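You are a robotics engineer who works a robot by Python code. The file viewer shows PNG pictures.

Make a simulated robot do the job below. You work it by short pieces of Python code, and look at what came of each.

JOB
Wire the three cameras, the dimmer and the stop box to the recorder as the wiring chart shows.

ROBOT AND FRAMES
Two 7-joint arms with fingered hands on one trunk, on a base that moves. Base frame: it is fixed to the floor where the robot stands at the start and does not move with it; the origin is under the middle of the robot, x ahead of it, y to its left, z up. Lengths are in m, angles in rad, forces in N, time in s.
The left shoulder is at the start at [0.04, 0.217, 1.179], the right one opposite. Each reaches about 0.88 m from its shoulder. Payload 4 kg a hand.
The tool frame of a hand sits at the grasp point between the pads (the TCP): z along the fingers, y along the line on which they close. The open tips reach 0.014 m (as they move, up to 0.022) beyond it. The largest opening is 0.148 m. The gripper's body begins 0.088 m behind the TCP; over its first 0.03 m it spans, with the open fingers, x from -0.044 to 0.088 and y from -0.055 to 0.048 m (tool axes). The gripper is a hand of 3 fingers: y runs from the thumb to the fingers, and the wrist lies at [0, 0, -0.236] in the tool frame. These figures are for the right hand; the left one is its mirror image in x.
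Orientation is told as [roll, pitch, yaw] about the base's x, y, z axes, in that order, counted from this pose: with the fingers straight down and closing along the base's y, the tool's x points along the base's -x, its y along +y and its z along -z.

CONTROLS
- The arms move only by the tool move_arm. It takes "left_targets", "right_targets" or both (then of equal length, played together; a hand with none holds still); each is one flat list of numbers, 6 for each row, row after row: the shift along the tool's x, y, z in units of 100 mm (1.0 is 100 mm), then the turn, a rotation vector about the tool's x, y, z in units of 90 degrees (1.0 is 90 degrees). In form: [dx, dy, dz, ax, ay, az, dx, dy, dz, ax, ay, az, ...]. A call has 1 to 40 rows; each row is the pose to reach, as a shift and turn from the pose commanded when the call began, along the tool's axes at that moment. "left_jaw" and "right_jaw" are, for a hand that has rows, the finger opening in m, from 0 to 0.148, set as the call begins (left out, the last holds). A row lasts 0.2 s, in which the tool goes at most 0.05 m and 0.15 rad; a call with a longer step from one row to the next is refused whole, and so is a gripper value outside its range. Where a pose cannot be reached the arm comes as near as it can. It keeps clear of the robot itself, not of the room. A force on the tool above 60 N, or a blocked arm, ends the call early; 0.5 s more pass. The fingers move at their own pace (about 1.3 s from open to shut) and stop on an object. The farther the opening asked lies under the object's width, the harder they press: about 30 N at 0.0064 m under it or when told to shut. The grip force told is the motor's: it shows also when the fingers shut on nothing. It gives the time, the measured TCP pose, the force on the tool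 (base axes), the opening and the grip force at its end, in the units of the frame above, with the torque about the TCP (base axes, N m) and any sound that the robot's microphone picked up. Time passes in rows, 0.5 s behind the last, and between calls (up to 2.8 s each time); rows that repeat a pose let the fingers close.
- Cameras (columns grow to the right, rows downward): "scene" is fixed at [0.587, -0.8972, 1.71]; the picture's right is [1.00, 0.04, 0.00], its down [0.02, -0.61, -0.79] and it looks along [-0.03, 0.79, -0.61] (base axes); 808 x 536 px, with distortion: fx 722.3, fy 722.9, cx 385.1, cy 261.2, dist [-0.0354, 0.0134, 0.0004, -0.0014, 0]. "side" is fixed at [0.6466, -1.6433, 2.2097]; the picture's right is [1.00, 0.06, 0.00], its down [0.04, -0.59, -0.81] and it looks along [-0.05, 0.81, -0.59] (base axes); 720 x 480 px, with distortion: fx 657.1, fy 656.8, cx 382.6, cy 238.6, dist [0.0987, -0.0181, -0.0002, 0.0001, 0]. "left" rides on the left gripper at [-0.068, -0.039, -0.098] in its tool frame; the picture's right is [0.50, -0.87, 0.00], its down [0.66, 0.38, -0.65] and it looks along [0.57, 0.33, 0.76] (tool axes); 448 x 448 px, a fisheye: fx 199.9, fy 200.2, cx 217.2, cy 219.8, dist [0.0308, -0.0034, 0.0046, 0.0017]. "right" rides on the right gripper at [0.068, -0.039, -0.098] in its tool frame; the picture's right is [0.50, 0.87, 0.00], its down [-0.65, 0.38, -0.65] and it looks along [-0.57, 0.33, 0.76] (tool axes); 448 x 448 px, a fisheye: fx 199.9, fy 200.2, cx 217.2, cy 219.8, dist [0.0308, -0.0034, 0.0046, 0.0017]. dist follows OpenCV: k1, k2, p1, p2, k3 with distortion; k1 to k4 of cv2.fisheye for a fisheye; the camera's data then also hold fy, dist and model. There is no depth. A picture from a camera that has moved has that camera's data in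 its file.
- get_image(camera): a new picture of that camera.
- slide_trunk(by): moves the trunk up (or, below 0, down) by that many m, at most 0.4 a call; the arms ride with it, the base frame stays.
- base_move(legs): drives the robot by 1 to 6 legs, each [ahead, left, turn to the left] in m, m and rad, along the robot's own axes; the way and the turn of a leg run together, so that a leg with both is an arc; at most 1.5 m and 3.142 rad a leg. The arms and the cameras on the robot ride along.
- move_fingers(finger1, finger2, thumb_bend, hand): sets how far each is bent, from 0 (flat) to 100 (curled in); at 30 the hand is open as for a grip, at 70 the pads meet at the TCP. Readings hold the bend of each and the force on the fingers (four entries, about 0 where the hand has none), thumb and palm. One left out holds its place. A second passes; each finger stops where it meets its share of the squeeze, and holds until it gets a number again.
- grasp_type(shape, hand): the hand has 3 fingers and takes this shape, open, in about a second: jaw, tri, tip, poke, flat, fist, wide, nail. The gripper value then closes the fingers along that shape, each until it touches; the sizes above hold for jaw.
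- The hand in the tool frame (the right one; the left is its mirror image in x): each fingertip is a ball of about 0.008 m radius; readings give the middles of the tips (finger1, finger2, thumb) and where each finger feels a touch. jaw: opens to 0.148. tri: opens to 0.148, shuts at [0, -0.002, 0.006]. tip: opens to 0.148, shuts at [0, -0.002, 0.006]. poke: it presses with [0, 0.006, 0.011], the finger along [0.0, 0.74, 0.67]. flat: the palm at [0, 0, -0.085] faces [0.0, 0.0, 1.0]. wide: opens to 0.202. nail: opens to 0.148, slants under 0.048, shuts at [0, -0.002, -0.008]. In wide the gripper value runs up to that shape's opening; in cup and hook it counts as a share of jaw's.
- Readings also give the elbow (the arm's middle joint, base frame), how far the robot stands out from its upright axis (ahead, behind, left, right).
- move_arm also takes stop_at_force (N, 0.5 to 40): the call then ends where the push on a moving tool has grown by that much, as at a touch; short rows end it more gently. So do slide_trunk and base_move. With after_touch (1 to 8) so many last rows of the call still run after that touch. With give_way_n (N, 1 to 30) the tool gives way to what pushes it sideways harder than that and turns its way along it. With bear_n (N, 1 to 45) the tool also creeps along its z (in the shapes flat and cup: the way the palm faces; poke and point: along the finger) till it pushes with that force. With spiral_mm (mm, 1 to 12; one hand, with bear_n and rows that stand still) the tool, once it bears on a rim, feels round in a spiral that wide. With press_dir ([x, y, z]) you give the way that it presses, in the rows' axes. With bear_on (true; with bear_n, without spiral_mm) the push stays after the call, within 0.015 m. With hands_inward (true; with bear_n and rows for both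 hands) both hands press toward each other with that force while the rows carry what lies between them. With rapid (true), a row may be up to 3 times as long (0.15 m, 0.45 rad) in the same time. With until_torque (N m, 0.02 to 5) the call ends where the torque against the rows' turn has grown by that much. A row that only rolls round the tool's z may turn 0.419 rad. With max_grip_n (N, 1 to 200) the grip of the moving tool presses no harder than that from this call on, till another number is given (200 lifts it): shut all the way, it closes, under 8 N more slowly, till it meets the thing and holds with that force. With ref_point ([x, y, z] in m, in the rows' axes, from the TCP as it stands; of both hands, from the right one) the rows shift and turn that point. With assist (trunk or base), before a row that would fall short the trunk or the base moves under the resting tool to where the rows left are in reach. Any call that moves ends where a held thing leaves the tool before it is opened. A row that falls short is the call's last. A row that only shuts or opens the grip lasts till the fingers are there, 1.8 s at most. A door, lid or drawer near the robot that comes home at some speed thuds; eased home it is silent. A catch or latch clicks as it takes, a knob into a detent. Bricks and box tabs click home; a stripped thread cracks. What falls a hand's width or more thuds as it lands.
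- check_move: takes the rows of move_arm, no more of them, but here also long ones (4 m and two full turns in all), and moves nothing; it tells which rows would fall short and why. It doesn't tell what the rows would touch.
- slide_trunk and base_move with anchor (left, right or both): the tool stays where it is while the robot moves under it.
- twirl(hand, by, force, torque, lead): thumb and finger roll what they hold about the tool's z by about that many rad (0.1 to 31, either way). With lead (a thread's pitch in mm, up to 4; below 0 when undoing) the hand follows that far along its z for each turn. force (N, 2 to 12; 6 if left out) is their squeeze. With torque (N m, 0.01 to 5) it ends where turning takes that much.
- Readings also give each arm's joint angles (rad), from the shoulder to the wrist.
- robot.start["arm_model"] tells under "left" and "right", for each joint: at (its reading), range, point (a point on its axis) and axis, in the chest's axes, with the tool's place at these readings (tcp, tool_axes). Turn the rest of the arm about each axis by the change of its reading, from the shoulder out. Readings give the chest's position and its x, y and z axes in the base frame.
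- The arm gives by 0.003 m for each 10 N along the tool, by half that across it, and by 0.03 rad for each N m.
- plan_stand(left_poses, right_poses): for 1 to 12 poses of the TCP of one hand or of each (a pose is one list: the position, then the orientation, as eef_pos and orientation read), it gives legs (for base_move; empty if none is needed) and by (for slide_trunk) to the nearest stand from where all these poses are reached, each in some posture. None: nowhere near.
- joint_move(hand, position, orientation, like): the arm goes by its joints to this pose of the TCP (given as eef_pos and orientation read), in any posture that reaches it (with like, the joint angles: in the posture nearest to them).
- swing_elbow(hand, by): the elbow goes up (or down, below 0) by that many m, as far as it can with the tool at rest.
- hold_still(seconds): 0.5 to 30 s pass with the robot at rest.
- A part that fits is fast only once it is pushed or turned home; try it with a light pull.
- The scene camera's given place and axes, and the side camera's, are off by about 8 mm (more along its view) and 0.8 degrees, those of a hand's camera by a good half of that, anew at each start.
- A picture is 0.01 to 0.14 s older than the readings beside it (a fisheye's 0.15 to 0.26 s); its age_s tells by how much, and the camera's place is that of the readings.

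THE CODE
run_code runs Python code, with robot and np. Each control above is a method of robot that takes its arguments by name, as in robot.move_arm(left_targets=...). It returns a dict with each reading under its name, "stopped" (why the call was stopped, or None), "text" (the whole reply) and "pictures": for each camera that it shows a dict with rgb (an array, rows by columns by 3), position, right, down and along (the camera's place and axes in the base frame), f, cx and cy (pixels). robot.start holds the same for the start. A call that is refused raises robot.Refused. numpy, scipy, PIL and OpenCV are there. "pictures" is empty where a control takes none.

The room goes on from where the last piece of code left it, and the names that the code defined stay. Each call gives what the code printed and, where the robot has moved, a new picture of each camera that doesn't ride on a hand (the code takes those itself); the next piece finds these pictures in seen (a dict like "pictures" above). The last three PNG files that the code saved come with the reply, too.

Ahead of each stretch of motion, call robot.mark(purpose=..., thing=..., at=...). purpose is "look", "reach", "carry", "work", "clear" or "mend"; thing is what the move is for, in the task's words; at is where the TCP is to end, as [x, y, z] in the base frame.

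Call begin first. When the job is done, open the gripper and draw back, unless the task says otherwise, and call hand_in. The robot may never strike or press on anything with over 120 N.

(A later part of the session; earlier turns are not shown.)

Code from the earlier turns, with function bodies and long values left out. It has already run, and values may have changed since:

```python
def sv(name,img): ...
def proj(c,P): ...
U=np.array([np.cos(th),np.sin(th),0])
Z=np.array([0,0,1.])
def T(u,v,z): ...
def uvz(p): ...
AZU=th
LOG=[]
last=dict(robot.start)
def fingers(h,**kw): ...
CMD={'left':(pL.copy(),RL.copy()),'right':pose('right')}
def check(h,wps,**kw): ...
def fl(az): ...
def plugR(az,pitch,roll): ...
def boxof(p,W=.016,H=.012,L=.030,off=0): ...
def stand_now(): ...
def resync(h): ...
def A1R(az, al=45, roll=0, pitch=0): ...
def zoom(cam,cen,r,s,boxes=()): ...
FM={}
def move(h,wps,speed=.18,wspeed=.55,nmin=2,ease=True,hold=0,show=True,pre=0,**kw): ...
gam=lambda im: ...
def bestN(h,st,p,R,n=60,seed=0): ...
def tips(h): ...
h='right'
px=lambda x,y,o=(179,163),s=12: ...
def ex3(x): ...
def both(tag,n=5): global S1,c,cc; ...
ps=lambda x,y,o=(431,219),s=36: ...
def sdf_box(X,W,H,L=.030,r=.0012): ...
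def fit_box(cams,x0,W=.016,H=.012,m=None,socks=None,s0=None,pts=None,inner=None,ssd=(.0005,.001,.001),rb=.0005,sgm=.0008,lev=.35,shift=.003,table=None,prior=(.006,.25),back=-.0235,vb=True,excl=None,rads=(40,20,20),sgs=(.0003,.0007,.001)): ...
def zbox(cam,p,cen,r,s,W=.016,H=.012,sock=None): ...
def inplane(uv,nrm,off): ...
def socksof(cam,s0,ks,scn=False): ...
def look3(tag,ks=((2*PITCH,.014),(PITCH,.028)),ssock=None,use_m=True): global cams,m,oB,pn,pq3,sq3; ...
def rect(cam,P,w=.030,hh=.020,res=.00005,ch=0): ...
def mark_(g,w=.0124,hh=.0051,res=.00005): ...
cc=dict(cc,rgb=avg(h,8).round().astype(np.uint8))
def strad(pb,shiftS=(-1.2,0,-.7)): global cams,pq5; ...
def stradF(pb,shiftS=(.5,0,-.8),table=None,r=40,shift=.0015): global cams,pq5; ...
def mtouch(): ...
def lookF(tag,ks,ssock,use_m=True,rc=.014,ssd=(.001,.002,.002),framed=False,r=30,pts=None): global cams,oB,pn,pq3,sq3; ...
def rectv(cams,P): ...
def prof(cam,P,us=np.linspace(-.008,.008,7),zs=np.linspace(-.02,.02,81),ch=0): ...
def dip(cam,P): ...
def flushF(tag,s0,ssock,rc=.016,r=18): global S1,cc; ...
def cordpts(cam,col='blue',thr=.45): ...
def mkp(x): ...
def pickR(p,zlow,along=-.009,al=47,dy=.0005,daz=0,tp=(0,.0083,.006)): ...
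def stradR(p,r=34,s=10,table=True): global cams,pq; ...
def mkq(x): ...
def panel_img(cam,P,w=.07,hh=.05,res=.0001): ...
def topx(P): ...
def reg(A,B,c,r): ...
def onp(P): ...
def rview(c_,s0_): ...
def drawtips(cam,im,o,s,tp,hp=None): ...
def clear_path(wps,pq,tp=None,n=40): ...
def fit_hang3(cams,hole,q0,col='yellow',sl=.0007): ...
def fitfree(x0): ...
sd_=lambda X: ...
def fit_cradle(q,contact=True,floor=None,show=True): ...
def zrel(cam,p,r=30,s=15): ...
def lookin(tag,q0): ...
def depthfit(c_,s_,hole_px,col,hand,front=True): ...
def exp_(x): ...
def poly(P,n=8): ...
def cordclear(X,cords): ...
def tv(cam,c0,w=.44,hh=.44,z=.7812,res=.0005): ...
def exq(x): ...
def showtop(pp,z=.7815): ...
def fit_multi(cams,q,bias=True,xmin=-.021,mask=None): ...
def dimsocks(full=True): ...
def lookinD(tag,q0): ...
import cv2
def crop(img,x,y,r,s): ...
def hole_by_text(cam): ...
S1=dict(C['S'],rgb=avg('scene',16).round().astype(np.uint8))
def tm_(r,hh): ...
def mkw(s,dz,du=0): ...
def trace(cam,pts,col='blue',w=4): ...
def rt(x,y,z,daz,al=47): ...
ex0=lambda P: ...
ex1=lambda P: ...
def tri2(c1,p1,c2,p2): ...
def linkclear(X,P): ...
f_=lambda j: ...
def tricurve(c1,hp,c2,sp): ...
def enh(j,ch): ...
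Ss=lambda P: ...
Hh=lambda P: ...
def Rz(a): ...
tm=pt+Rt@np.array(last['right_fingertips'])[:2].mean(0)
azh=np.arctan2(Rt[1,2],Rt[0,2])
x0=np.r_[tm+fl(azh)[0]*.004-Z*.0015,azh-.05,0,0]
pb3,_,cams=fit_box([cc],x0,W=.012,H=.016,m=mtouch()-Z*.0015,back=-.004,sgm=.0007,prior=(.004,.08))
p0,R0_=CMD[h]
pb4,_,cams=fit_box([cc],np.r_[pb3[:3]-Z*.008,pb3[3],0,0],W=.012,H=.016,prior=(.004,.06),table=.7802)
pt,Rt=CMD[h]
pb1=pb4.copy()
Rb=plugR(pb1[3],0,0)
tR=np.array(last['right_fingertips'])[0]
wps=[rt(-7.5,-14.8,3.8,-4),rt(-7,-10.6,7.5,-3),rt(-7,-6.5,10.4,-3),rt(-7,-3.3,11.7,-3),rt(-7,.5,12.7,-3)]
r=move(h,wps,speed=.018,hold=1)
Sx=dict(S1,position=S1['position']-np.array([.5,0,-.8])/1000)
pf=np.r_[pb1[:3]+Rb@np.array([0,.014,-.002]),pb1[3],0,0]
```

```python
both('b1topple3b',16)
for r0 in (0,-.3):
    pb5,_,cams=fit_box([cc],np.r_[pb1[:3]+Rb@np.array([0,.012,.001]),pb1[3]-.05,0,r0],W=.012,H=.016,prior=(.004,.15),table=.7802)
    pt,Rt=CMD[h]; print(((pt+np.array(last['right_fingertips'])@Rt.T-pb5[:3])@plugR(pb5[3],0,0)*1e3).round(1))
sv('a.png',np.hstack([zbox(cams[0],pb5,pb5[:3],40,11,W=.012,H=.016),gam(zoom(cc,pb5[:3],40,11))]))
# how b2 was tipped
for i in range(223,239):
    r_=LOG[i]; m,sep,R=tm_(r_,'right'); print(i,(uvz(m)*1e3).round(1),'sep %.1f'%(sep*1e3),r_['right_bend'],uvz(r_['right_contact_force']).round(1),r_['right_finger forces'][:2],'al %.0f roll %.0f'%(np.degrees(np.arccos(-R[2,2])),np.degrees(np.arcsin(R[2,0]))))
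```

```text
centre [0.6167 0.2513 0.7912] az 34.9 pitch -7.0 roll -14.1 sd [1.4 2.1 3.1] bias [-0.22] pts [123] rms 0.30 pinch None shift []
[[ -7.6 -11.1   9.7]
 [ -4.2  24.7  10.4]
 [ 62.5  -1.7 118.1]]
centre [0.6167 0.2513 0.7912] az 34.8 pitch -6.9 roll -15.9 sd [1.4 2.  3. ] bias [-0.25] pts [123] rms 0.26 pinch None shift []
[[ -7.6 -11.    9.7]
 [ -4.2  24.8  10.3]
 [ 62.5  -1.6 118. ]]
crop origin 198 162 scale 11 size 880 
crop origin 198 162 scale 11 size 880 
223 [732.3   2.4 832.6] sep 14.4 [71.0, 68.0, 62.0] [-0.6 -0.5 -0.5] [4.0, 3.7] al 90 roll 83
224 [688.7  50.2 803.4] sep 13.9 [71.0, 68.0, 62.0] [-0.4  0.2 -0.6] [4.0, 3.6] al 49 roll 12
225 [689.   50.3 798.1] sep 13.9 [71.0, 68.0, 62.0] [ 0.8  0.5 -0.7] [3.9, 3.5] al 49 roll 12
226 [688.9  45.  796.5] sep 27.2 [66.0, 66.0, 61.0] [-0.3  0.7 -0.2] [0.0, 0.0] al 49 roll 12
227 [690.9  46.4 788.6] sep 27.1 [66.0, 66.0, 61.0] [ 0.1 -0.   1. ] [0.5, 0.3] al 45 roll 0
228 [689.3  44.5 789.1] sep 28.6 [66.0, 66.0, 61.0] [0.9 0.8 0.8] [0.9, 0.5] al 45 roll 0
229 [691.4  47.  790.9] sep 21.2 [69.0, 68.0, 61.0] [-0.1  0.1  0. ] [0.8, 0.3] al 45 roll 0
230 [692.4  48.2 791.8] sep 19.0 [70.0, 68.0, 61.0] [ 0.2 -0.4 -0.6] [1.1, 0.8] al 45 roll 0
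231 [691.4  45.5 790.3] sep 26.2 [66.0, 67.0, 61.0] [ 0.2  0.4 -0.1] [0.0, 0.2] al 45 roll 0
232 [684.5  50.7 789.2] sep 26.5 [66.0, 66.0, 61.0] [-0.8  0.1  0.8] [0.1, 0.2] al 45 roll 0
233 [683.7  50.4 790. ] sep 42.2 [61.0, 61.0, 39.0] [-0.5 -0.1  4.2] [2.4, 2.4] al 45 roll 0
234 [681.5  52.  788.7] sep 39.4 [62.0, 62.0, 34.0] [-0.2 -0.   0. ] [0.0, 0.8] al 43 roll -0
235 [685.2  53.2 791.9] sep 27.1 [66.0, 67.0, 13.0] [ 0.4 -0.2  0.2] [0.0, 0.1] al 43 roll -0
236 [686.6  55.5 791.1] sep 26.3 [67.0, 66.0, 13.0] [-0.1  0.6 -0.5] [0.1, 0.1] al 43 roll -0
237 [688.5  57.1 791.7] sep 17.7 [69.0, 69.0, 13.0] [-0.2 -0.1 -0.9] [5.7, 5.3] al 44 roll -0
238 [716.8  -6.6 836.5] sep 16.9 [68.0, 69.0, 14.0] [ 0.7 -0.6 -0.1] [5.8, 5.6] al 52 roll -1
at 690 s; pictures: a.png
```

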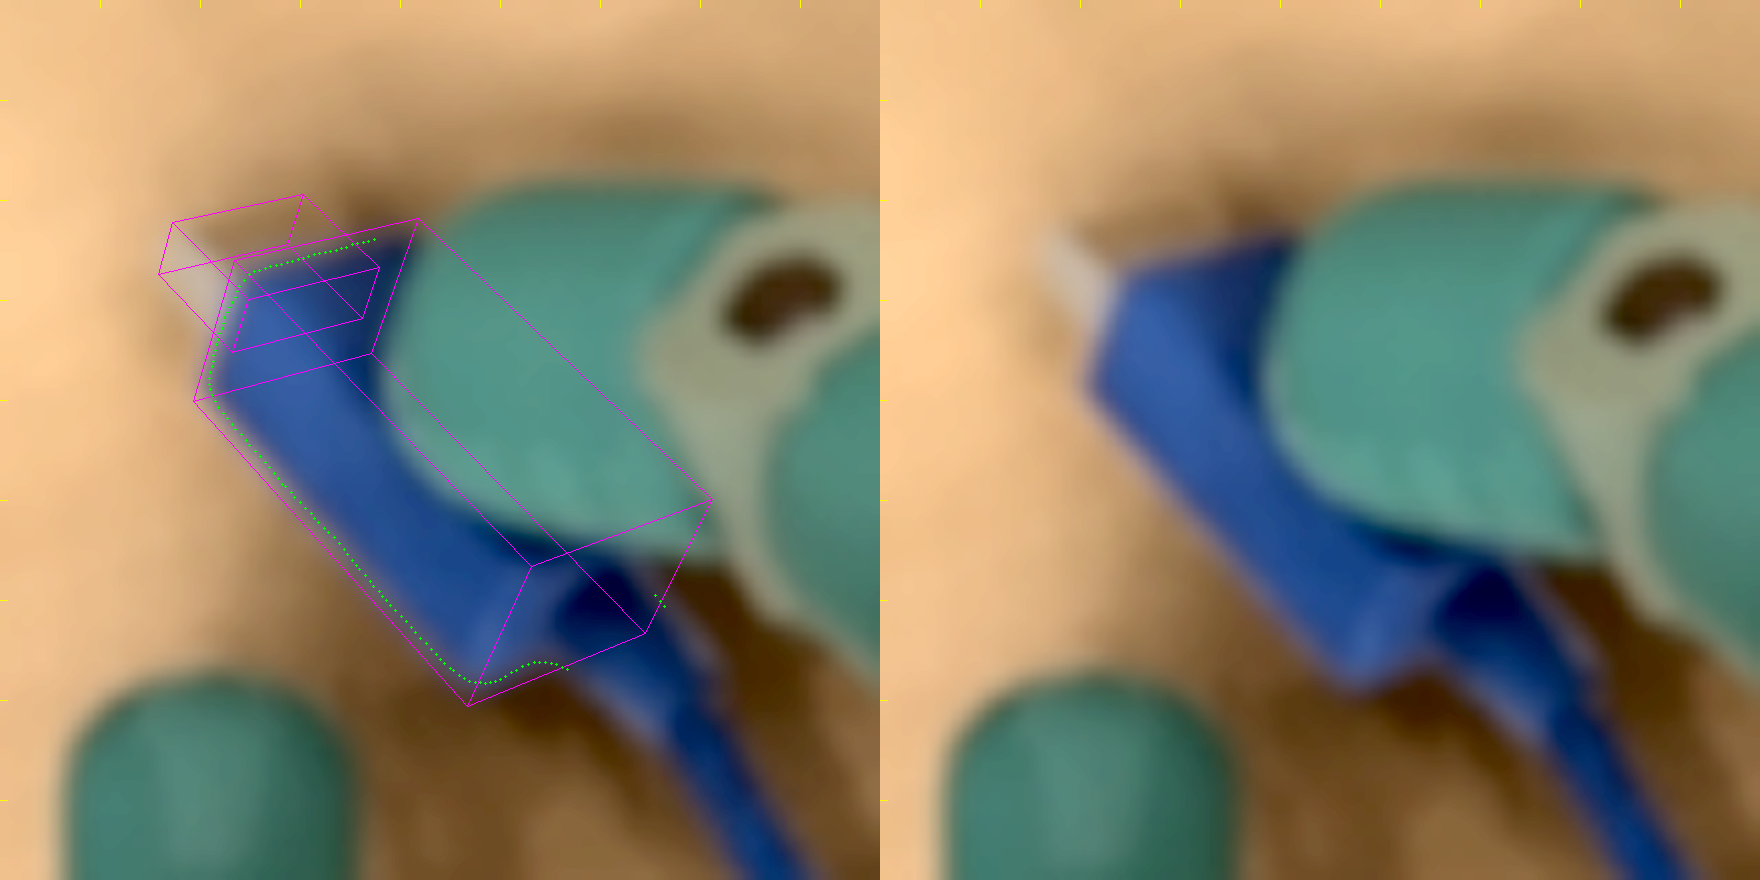

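```python
pb1=np.r_[pb5[:3]-fl(pb5[3])[1]*.0025,pb5[3],0,0]; pb1[2]=.7882; Rb=plugR(pb1[3],0,0); azb=np.degrees(pb1[3]-AZU)
pt,Rt=CMD[h]; print(((pt+tR@Rt.T-pb1[:3])@Rb*1e3).round(1))
wps=[rt(-7,-10,16.5,-6),rt(-6,-7,19.5,-5),rt(-5,-2.5,19.5,-4)]
robot.mark(purpose='work',thing='tip the blue plug onto its flat side',at=[float(x) for x in wps[-1][0]])
r=move(h,wps,speed=.025,hold=1); tips(h)
both('b1top',12); Sx=dict(S1,position=S1['position']-np.array([.5,0,-.8])/1000)
pb6,_,cams=fit_box([cc],pb1,W=.012,H=.016,prior=(.004,.1),table=.7802)
pt,Rt=CMD[h]; print(((pt+np.array(last['right_fingertips'])@Rt.T-pb6[:3])@plugR(pb6[3],0,0)*1e3).round(1))
sv('a.png',np.hstack([zbox(cams[0],pb6,pb6[:3],50,8,W=.012,H=.016),zbox(Sx,pb6,pb6[:3],25,16,W=.012,H=.016)]))
```

```text
[-7.6 -8.5 12.7]
t 690.6 right uvz [0.61   0.2617 0.8202] F [-0.2 -0.8  0.4] w 0.1144 gf 0.1 q [ 0.92  0.47 -1.4   1.95  0.69 -1.37 -1.71]
  rows 4 err mm [1.9 1.  0.6] rot [-0.001 -0.001 -0.004]
bend [63.0, 63.0, 19.0] rho [0.0206 0.0207 0.1159] z [ 0.0066  0.0056 -0.0172] ff [0.0, 0.0, 0.1, 0.1, 0.0, 0.0] sep 35.9 touch None
centre [0.6174 0.2515 0.7887] az 35.5 pitch -0.7 roll -2.0 sd [4.  3.5 5.2] bias [-0.31] pts [28] rms 0.25 pinch None shift []
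[[ -5.8  -4.7  19. ]
 [ -3.7  31.1  19.6]
 [ 63.9   7.3 127.4]]
crop origin 201 146 scale 8 size 800 
crop origin 327 176 scale 16 size 800
at 691 s; pictures: scene, side, a.png
```

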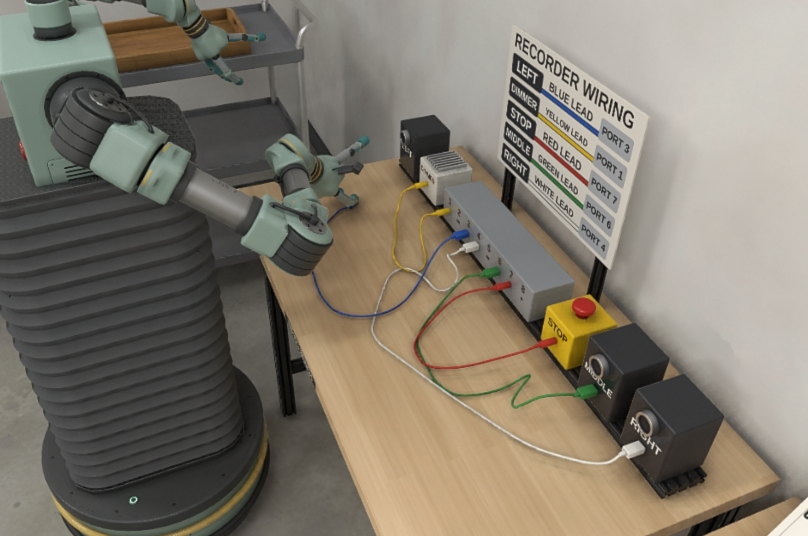

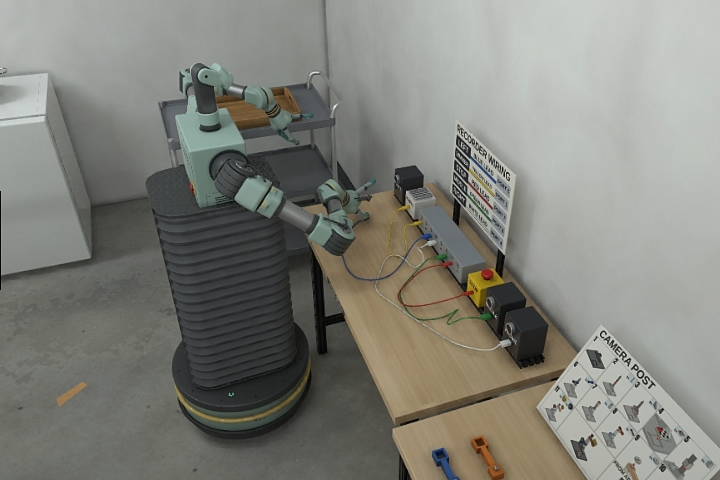

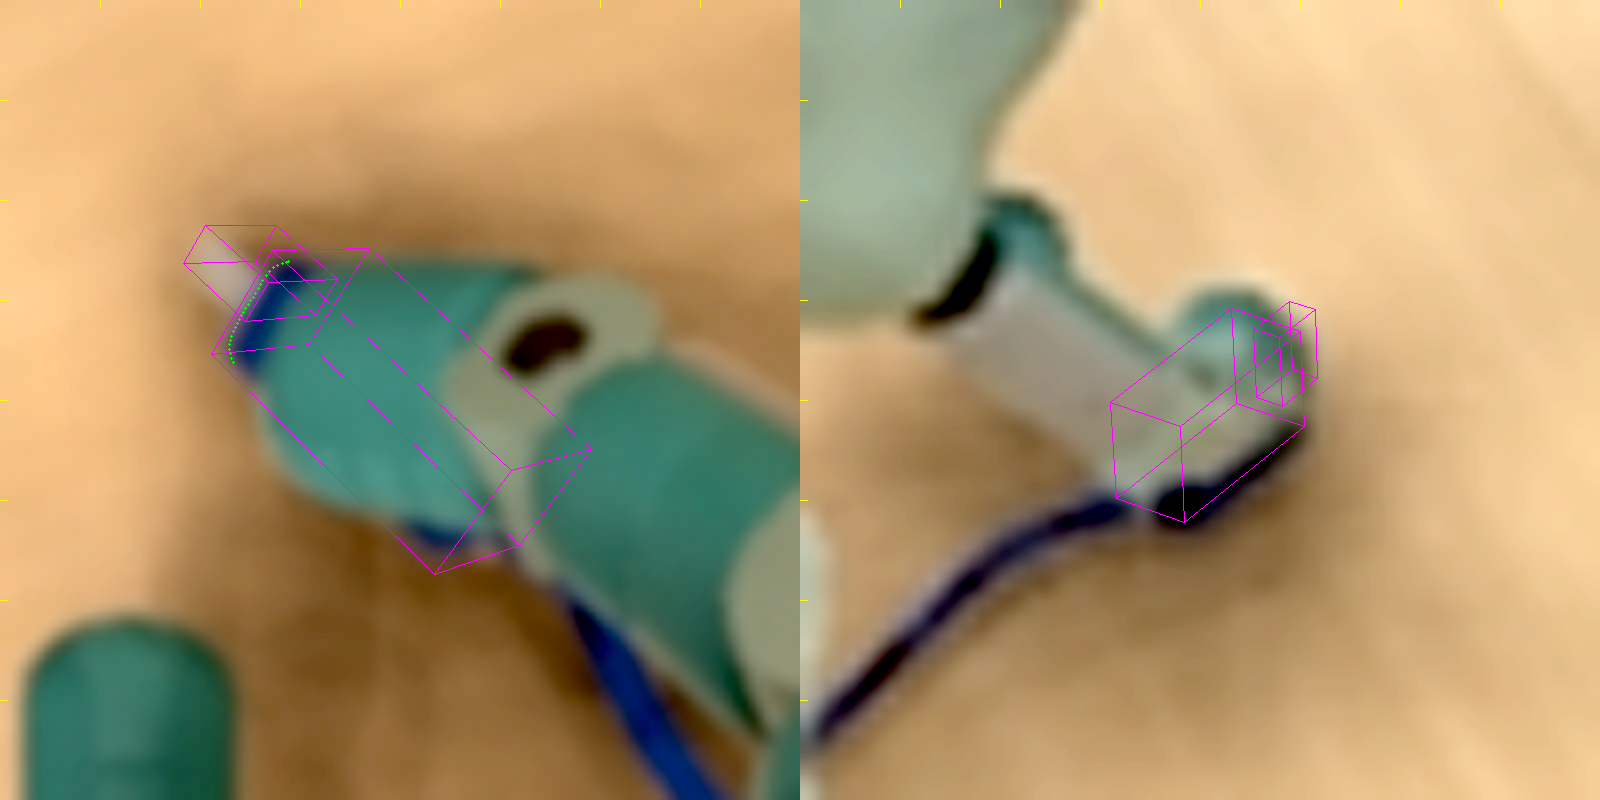

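```python
pb1=np.r_[pb6[:3]-fl(pb6[3])[1]*.0007,pb6[3],0,0]; pb1[2]=.7882; Rb=plugR(pb1[3],0,0); azb=np.degrees(pb1[3]-AZU)
wps=[rt(-5,-2,18,-4),rt(-5,-1.8,15.8,-4)]
r=move(h,wps,speed=.01,hold=1); tips(h)
both('b1top2',8); pt,Rt=CMD[h]
sv('a.png',gam(zoom(cc,pb1[:3],50,8,[boxof(pb1,.012,.016)])))
```

```text
t 692.0 right uvz [0.6076 0.2649 0.8171] F [0.1 0.6 0.5] w 0.1148 gf 0.6 q [ 0.92  0.47 -1.41  1.94  0.69 -1.35 -1.73]
  rows 4 err mm [0.4 2.  1.2] rot [-0.002 -0.001  0.   ]
bend [64.0, 63.0, 19.0] rho [0.0199 0.0207 0.1159] z [ 0.0041  0.0056 -0.0172] ff [1.6, 0.0, 0.0, 0.1, 0.0, 0.0] sep 34.9 touch [[0.0196, 0.0189, 0.0091], None, None]
crop origin 201 143 scale 8 size 800
at 692 s; pictures: scene, side, a.png
```

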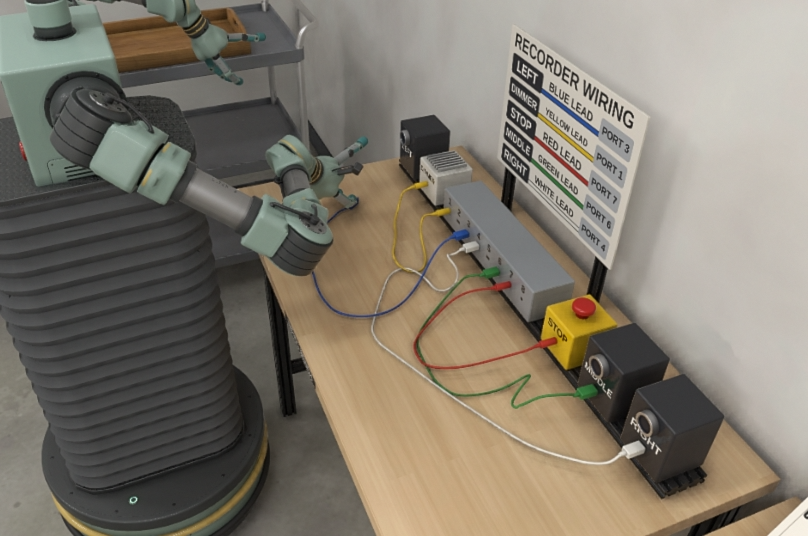

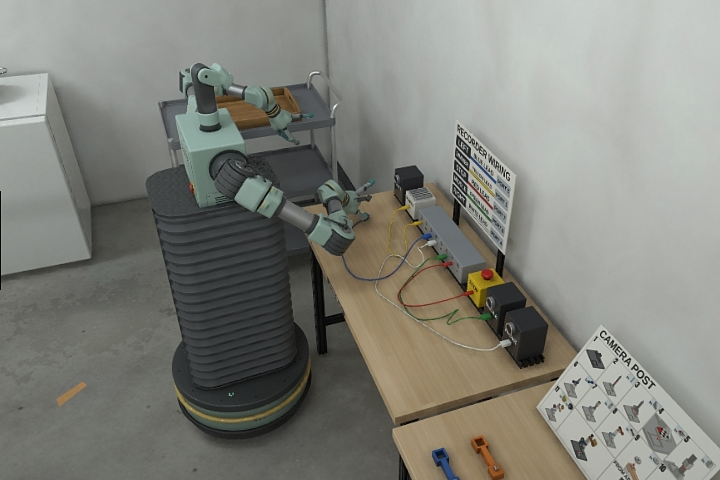

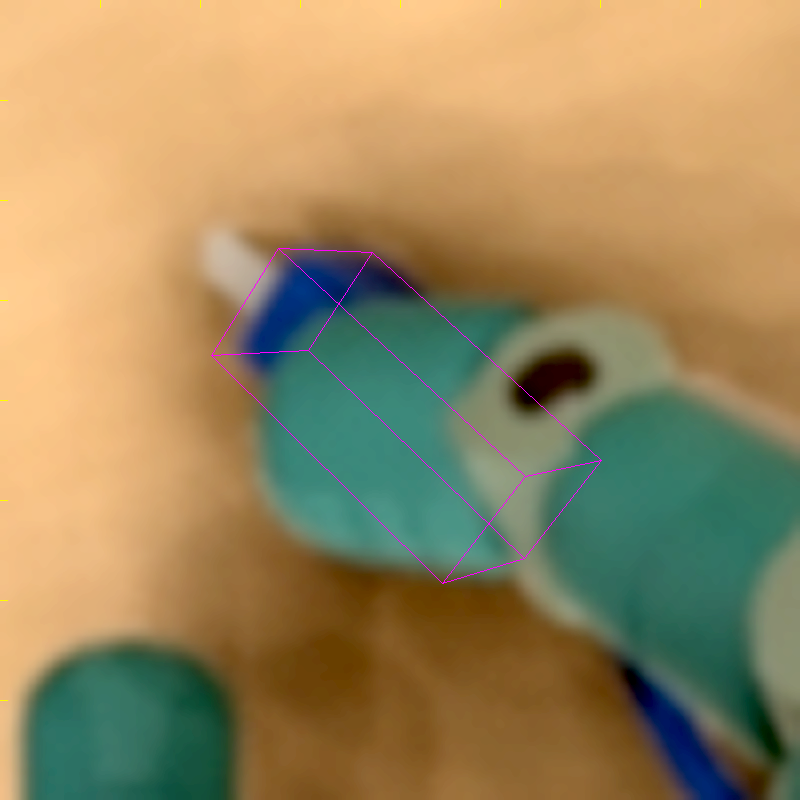

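```python
wps=[rt(-5,-8,15.6,-4),rt(-5,-14,15.2,-4),rt(-5,-21,14.6,-4)]
r=move(h,wps,speed=.016,hold=1); tips(h)
both('b1roll',12); Sx=dict(S1,position=S1['position']-np.array([.5,0,-.8])/1000)
pf=np.r_[pb1[:3]+Rb@np.array([0,-.014,-.002]),pb1[3],0,0]
sv('a.png',np.hstack([gam(zoom(cc,pf[:3],50,8,[boxof(pf)])),gam(zoom(Sx,pf[:3],25,16,[boxof(pf)]))]))
```

```text
t 693.9 right uvz [0.6185 0.2486 0.8127] F [ 0.6  0.5 -0.4] w 0.1163 gf 0.1 q [ 0.94  0.5  -1.41  1.92  0.69 -1.29 -1.77]
  rows 8 err mm [ 0.2  1.3 -2. ] rot [-0.002 -0.001  0.   ]
bend [62.0, 63.0, 19.0] rho [0.0222 0.0207 0.1159] z [ 0.0066  0.0056 -0.0172] ff [0.0, 0.0, 0.0, 0.1, 0.0, 0.1] sep 36.9 touch None
crop origin 198 149 scale 8 size 800 
crop origin 332 179 scale 16 size 800
at 694 s; pictures: scene, side, a.png
```

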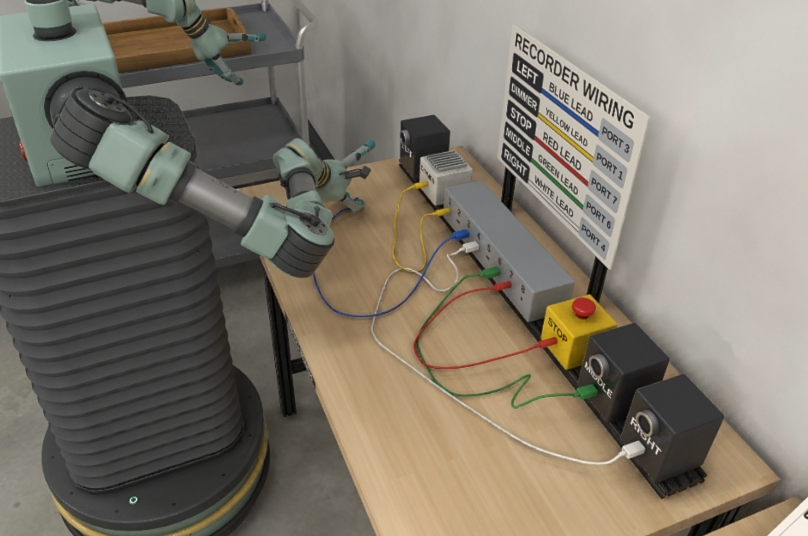

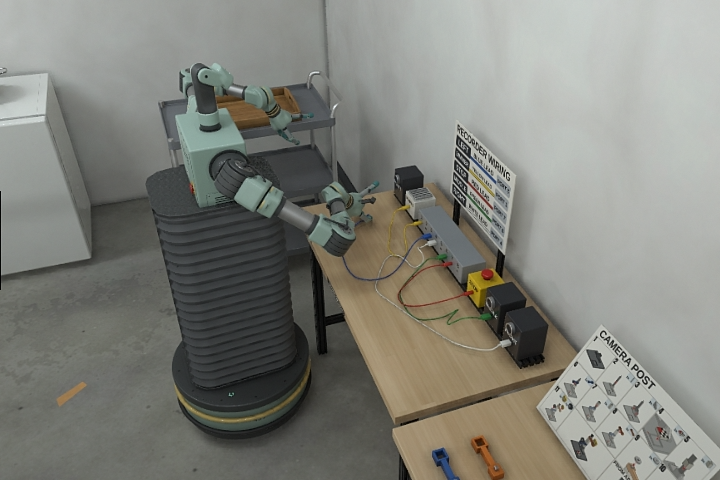

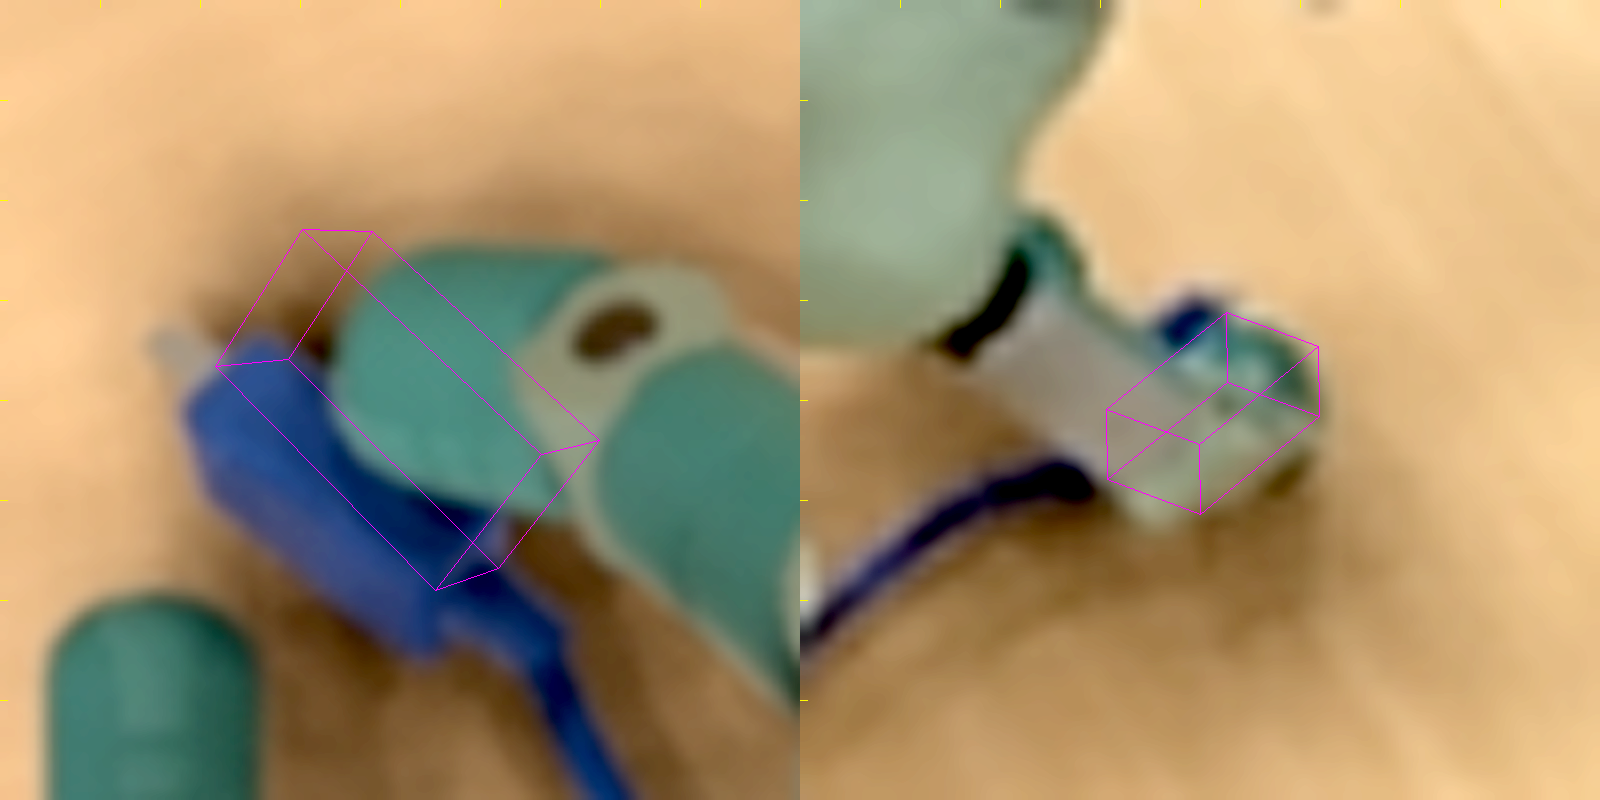

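```python
both('b1roll2',20); pt,Rt=CMD[h]; best=[]
for r0 in (0,.5,.9,1.3,1.57):
  for pch in (0,.25):
    pb7,_,cams=fit_box([cc],np.r_[pb1[:3]+Rb@np.array([-.003,.001,.002]),pb1[3],pch,r0],W=.012,H=.016,prior=(.006,.25),table=.7802); best.append((pb7,cams[0]))
sv('a.png',np.hstack([gam(zoom(cc,pb1[:3],40,11)),np.dstack([enh(zoom(cc,pb1[:3],40,11),2)]*3)]))
sv('b.png',np.vstack([np.hstack([zbox(c_,p_,pb1[:3],36,5,W=.012,H=.016) for p_,c_ in best[k::2]]) for k in (0,1)]))
```

```text
centre [0.6187 0.2452 0.791 ] az 36.9 pitch -7.3 roll 11.0 sd [1.5 2.3 2.6] bias [-0.16] pts [110] rms 0.53 pinch None shift []
centre [0.6194 0.2434 0.7912] az 37.4 pitch 11.2 roll -2.7 sd [1.6 2.3 5. ] bias [0.09] pts [108] rms 0.38 pinch None shift []
centre [0.6187 0.2448 0.7911] az 40.0 pitch -7.3 roll 12.8 sd [1.4 2.4 2.3] bias [0.02] pts [112] rms 0.55 pinch None shift []
centre [0.6187 0.2453 0.7908] az 46.4 pitch -3.2 roll 46.8 sd [1.5 2.  1.9] bias [-0.24] pts [135] rms 0.36 pinch None shift []
centre [0.6187 0.2456 0.7904] az 45.3 pitch -1.5 roll 47.3 sd [1.4 2.  2.1] bias [-0.3] pts [131] rms 0.27 pinch None shift []
centre [0.6189 0.2449 0.7915] az 48.2 pitch -5.9 roll 47.8 sd [1.4 2.1 1.9] bias [-0.27] pts [134] rms 0.32 pinch None shift []
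centre [0.6189 0.2449 0.7915] az 48.1 pitch -5.7 roll 48.0 sd [1.4 2.  1.9] bias [-0.29] pts [133] rms 0.33 pinch None shift []
centre [0.6188 0.2452 0.791 ] az 46.9 pitch -4.3 roll 47.8 sd [1.7 2.3 2.1] bias [-0.26] pts [117] rms 0.36 pinch None shift []
centre [0.6189 0.2449 0.7914] az 48.2 pitch -5.7 roll 48.1 sd [1.4 2.1 1.9] bias [-0.27] pts [134] rms 0.39 pinch None shift []
centre [0.6188 0.2449 0.7912] az 14.3 pitch 10.8 roll 74.7 sd [1.5 3.5 6.8] bias [0.36] pts [94] rms 0.56 pinch None shift []
crop origin 197 173 scale 11 size 880 
crop origin 197 173 scale 11 size 880 
crop origin 201 177 scale 5 size 360 
crop origin 201 177 scale 5 size 360 
crop origin 201 177 scale 5 size 360 
crop origin 201 177 scale 5 size 360 
crop origin 201 177 scale 5 size 360 
crop origin 201 177 scale 5 size 360 
crop origin 201 177 scale 5 size 360 
crop origin 201 177 scale 5 size 360 
crop origin 201 177 scale 5 size 360 
crop origin 201 177 scale 5 size 360
at 694 s; pictures: a.png, b.png
```

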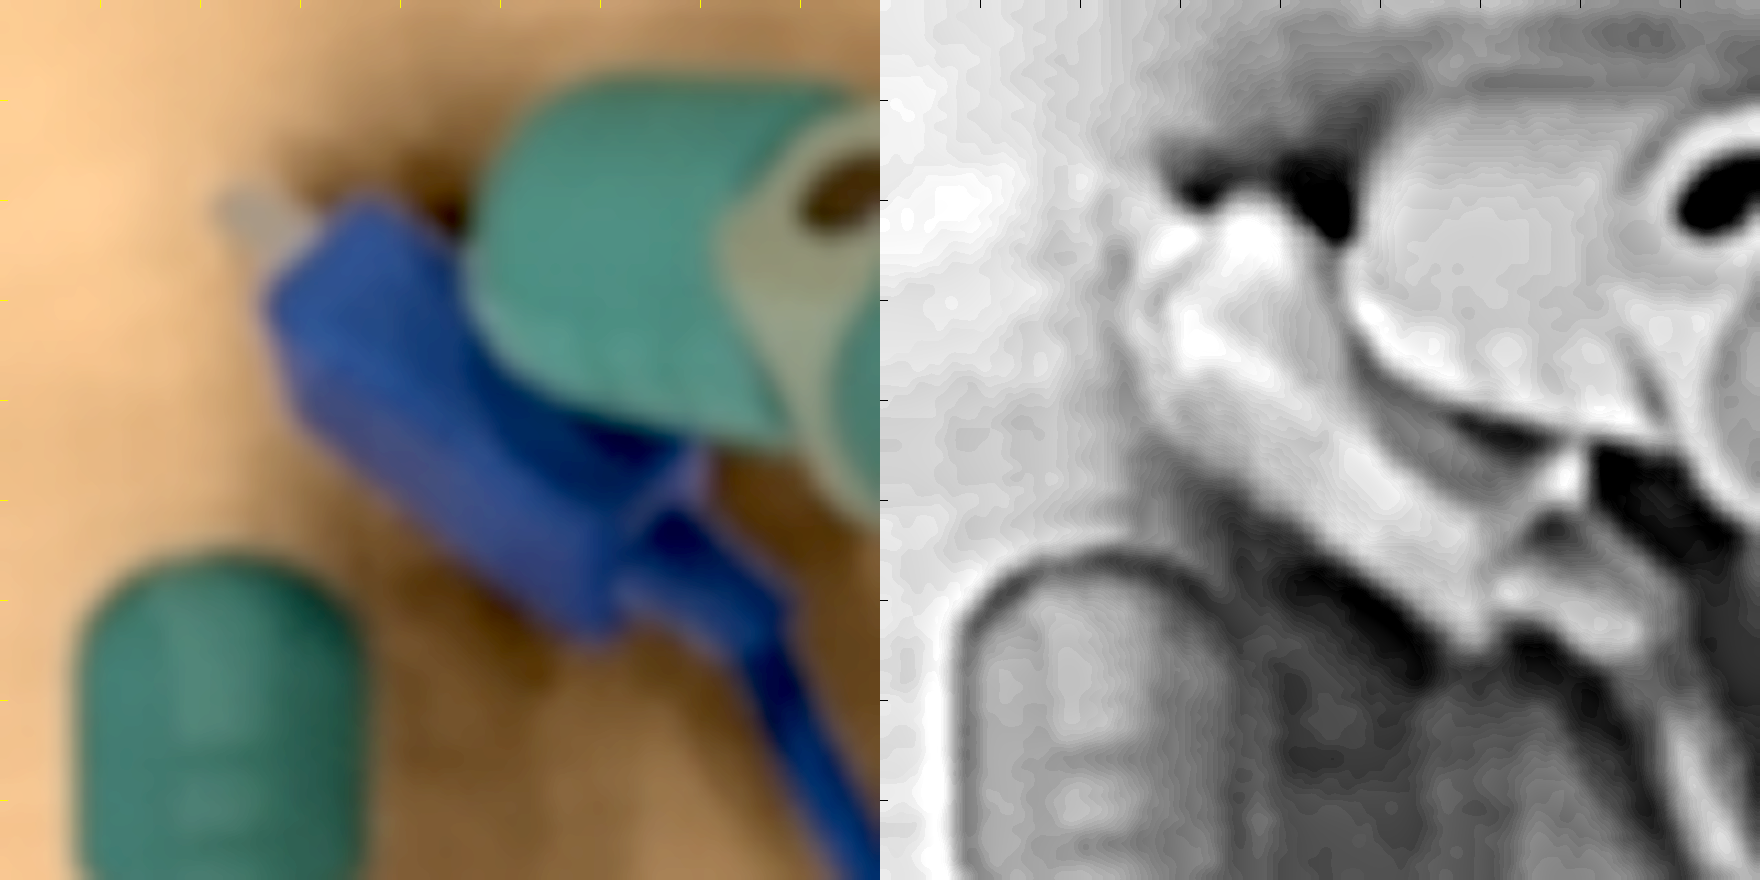

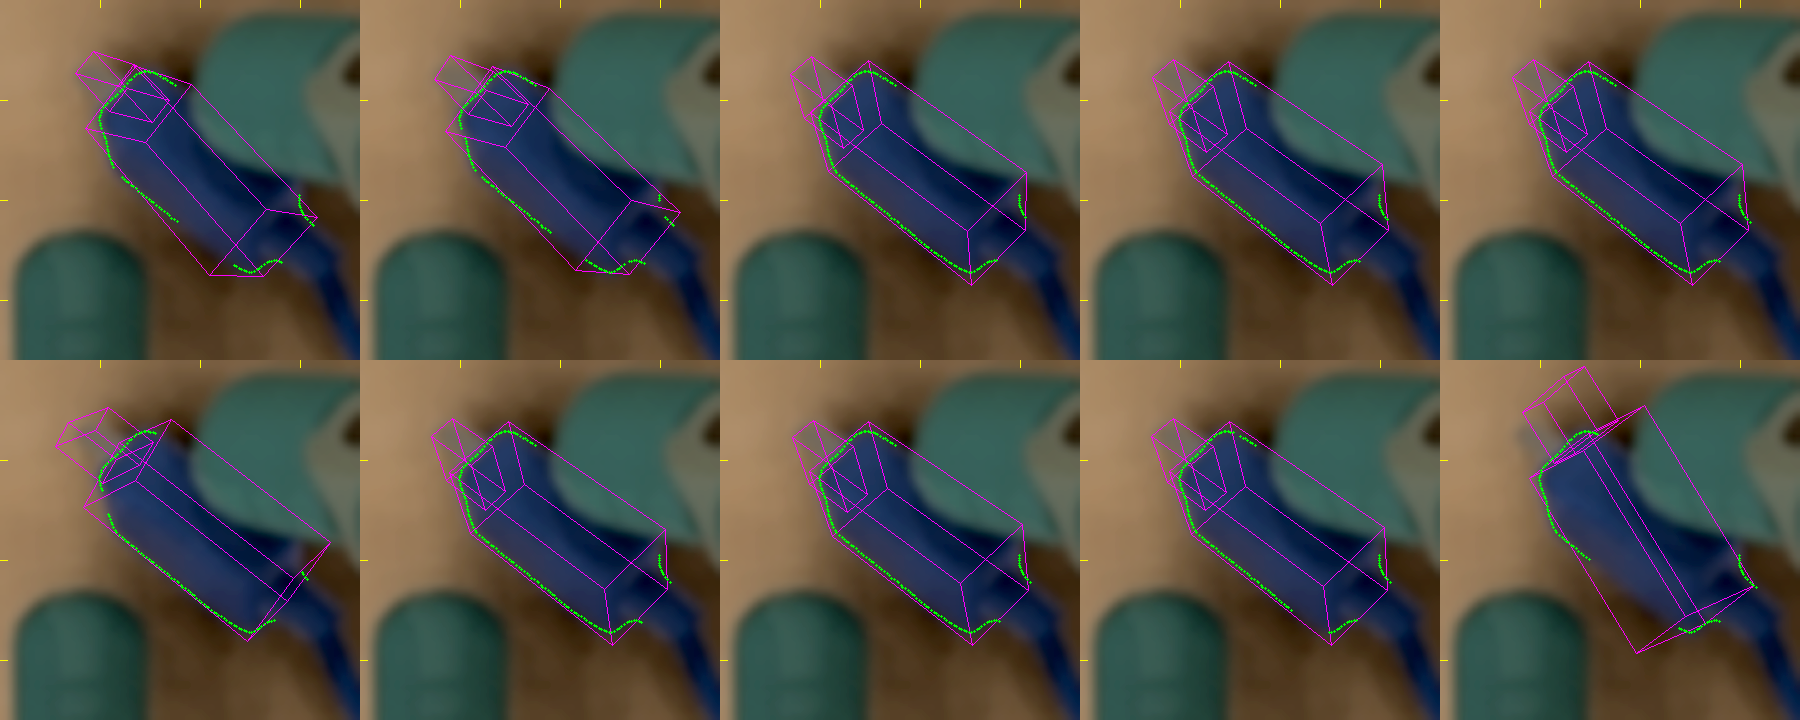

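```python
pb7=best[4][0]; pb1=np.r_[pb7[:3]-fl(pb7[3])[1]*.0062,pb7[3],0,0]; pb1[2]=.7862; Rb=plugR(pb1[3],0,0); azb=np.degrees(pb1[3]-AZU)
pt,Rt=CMD[h]; print(((pt+np.array(last['right_fingertips'])@Rt.T-pb1[:3])@Rb*1e3).round(1))
wps=[rt(-9,-14,15.5,-9),rt(-9,-18.5,13,-4)]
print(check(h,wps,speed=.02))
r=move(h,wps,speed=.02,hold=2); tips(h)
both('b1flat',12); Sx=dict(S1,position=S1['position']-np.array([.5,0,-.8])/1000)
pb8,_,cams=fit_box([cc],pb1,prior=(.006,.15),table=.7802)
pt,Rt=CMD[h]; print(((pt+np.array(last['right_fingertips'])@Rt.T-pb8[:3])@plugR(pb8[3],0,0)*1e3).round(1))
sv('a.png',np.hstack([zbox(cams[0],pb8,pb8[:3],50,8),zbox(Sx,pb8,pb8[:3],25,16)]))
```

```text
[[ -6.6 -10.   15.5]
 [  2.5  25.8  17.2]
 [ 65.4  -8.5 125. ]]
every row is in reach
right fingertips at the last pose, as now bent (base frame): [[0.489, 0.455, 0.799], [0.456, 0.472, 0.8], [0.502, 0.527, 0.908]]
t 695.2 right uvz [0.6206 0.2366 0.8114] F [ 0.9 -0.4  0.4] w 0.1146 gf 0.0 q [ 1.    0.59 -1.47  1.88  0.74 -1.02 -2.03]
  rows 5 err mm [ 0.9 -0.1  0.3] rot [-0.003  0.     0.002]
bend [63.0, 63.0, 19.0] rho [0.0221 0.0207 0.1159] z [ 0.0059  0.0056 -0.0172] ff [0.0, 0.1, 0.1, 0.1, 0.0, 0.0] sep 37.2 touch None
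centre [0.6193 0.2446 0.7912] az 48.9 pitch -5.0 roll -43.6 sd [1.2 1.6 1.4] bias [-0.44] pts [137] rms 0.49 pinch None shift []
[[-11.4 -24.1   7.9]
 [ -6.2  12.7   8.6]
 [ 60.1 -14.6 116.4]]
crop origin 176 163 scale 8 size 800 
crop origin 329 177 scale 16 size 800
at 695 s; pictures: scene, side, a.png
```

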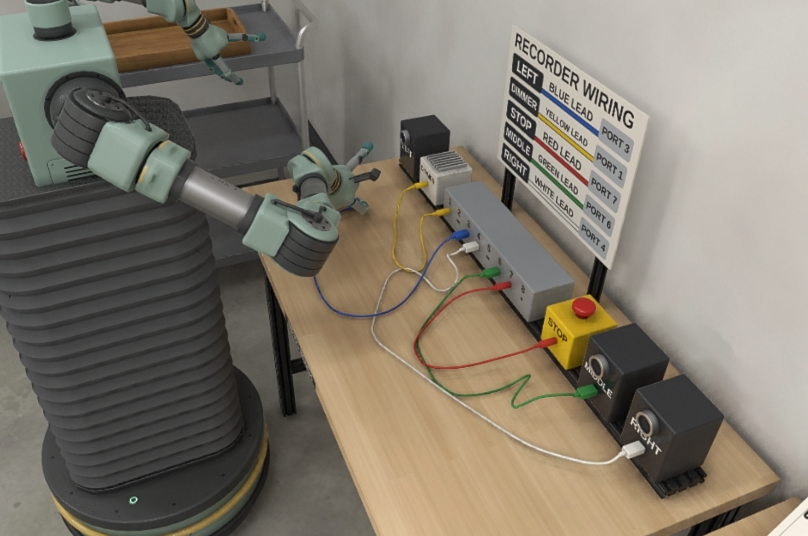

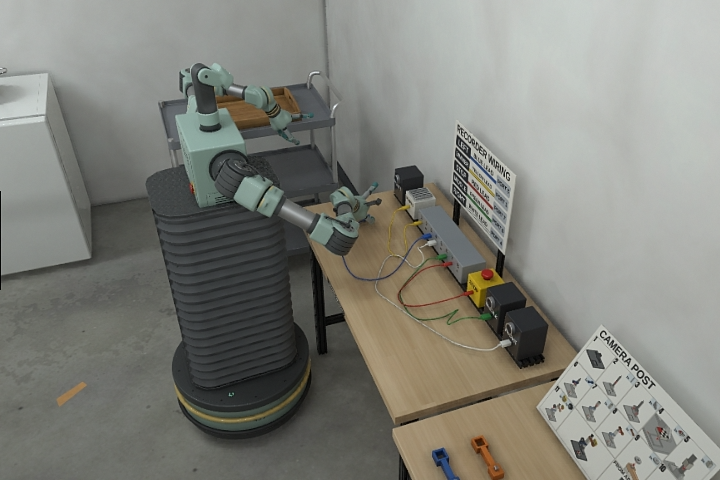

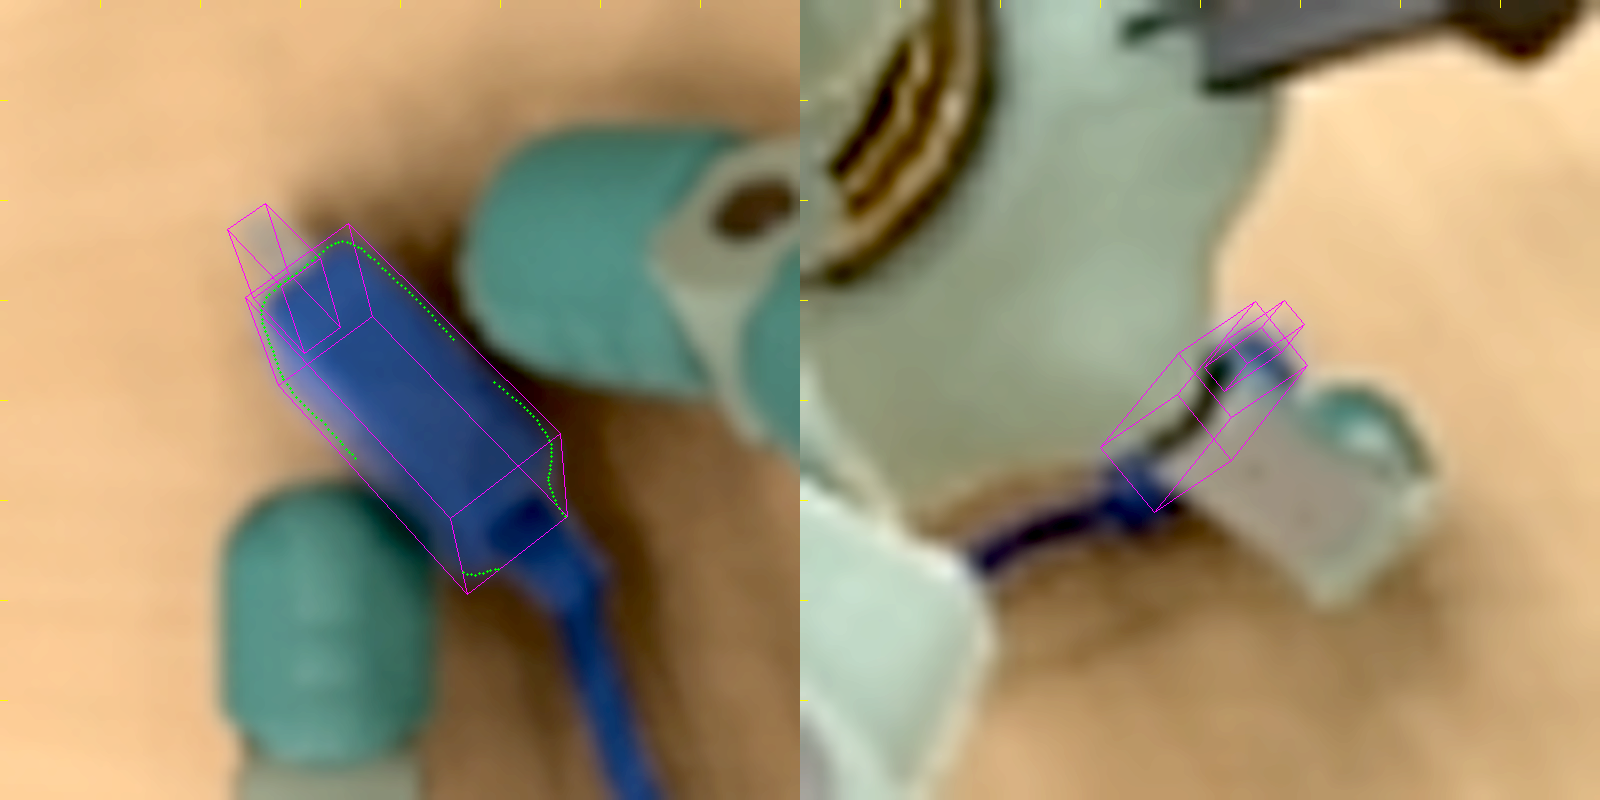

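```python
print(FM[h]['rg'].round(2).tolist())
cprev=best[4][1]; both('b1flat2',20)
pb9,_,cams=fit_box([cc,cprev],pb8,prior=(.006,.15),table=.7802,shift=.0007,rads=(40,40),sgs=(.0003,.0003))
pb9b,_,_=fit_box([cc],pb9,prior=(.006,.15),table=.7802)
Rp=plugR(pb9[3],pb9[4],0); print('relief point',uvz(pb9[:3]-Rp[:,0]*.0235))
def zrel(cam,p,r,s):
    im=zbox(cam,p,p[:3]-.008*fl(p[3])[0],r,s); cen=p[:3]-.008*fl(p[3])[0]; uv=proj(cam,cen)[0]; o=np.array([int(round(uv[0]))-r,int(round(uv[1]))-r]); R=plugR(*p[3:])
    for x in(-.015,-.02,-.025,-.028): cv2.circle(im,tuple(((proj(cam,p[:3]+R[:,0]*x)[0]-o+.5)*s).astype(int)),4,(255,255,0),1)
    return im
sv('a.png',np.hstack([zrel(cams[0],pb9,44,10),zrel(cams[1],pb9,44,10)]))
sockL=T(.780,.321,.834)
for al,ro in((47,44),(50,40),(47,0)):
    R=A1R(0,al,ro); p=sockL-.037*U-R@np.array([0,.012,.007]); print(al,ro,'cam',uvz(p+R@[.068,-.039,-.098]),'thumb',uvz(p+R@last['right_fingertips'][2]),bestN(h,stand_now(),p,R).get(-1))
```

```text
[[-1.15, 2.97], [-0.4, 2.57], [-2.57, 2.57], [0.03, 2.51], [-2.86, 2.86], [-2.86, 2.86], [-3.0, 3.0]]
centre [0.6193 0.2438 0.7923] az 50.0 pitch -8.3 roll -43.4 sd [0.9 1.3 1.1] bias [-0.36 -0.23] pts [142, 141] rms 0.35 pinch None shift [-0.5  0.1  0.3]
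centre [0.6193 0.2441 0.7918] az 49.8 pitch -6.7 roll -43.6 sd [1.2 1.6 1.3] bias [-0.41] pts [142] rms 0.27 pinch None shift []
relief point [0.6044 0.226  0.7957]
crop origin 190 177 scale 10 size 880 
crop origin 205 172 scale 10 size 880 
47 44 cam [0.701  0.1964 0.8651] thumb [0.8125 0.2443 0.913 ] (0.7, [1.13, 0.3, -1.57, 1.37, 0.4, -0.72, -0.86])
50 40 cam [0.6953 0.2004 0.8719] thumb [0.8067 0.2478 0.9208] (0.67, [1.13, 0.27, -1.58, 1.39, 0.38, -0.85, -0.82])
47 0 cam [0.701  0.253  0.9429] thumb [0.8125 0.3207 0.944 ] (0.4, [1.24, 0.0, -1.61, 1.16, 0.87, -1.44, -1.27])
at 695 s; pictures: a.png
```

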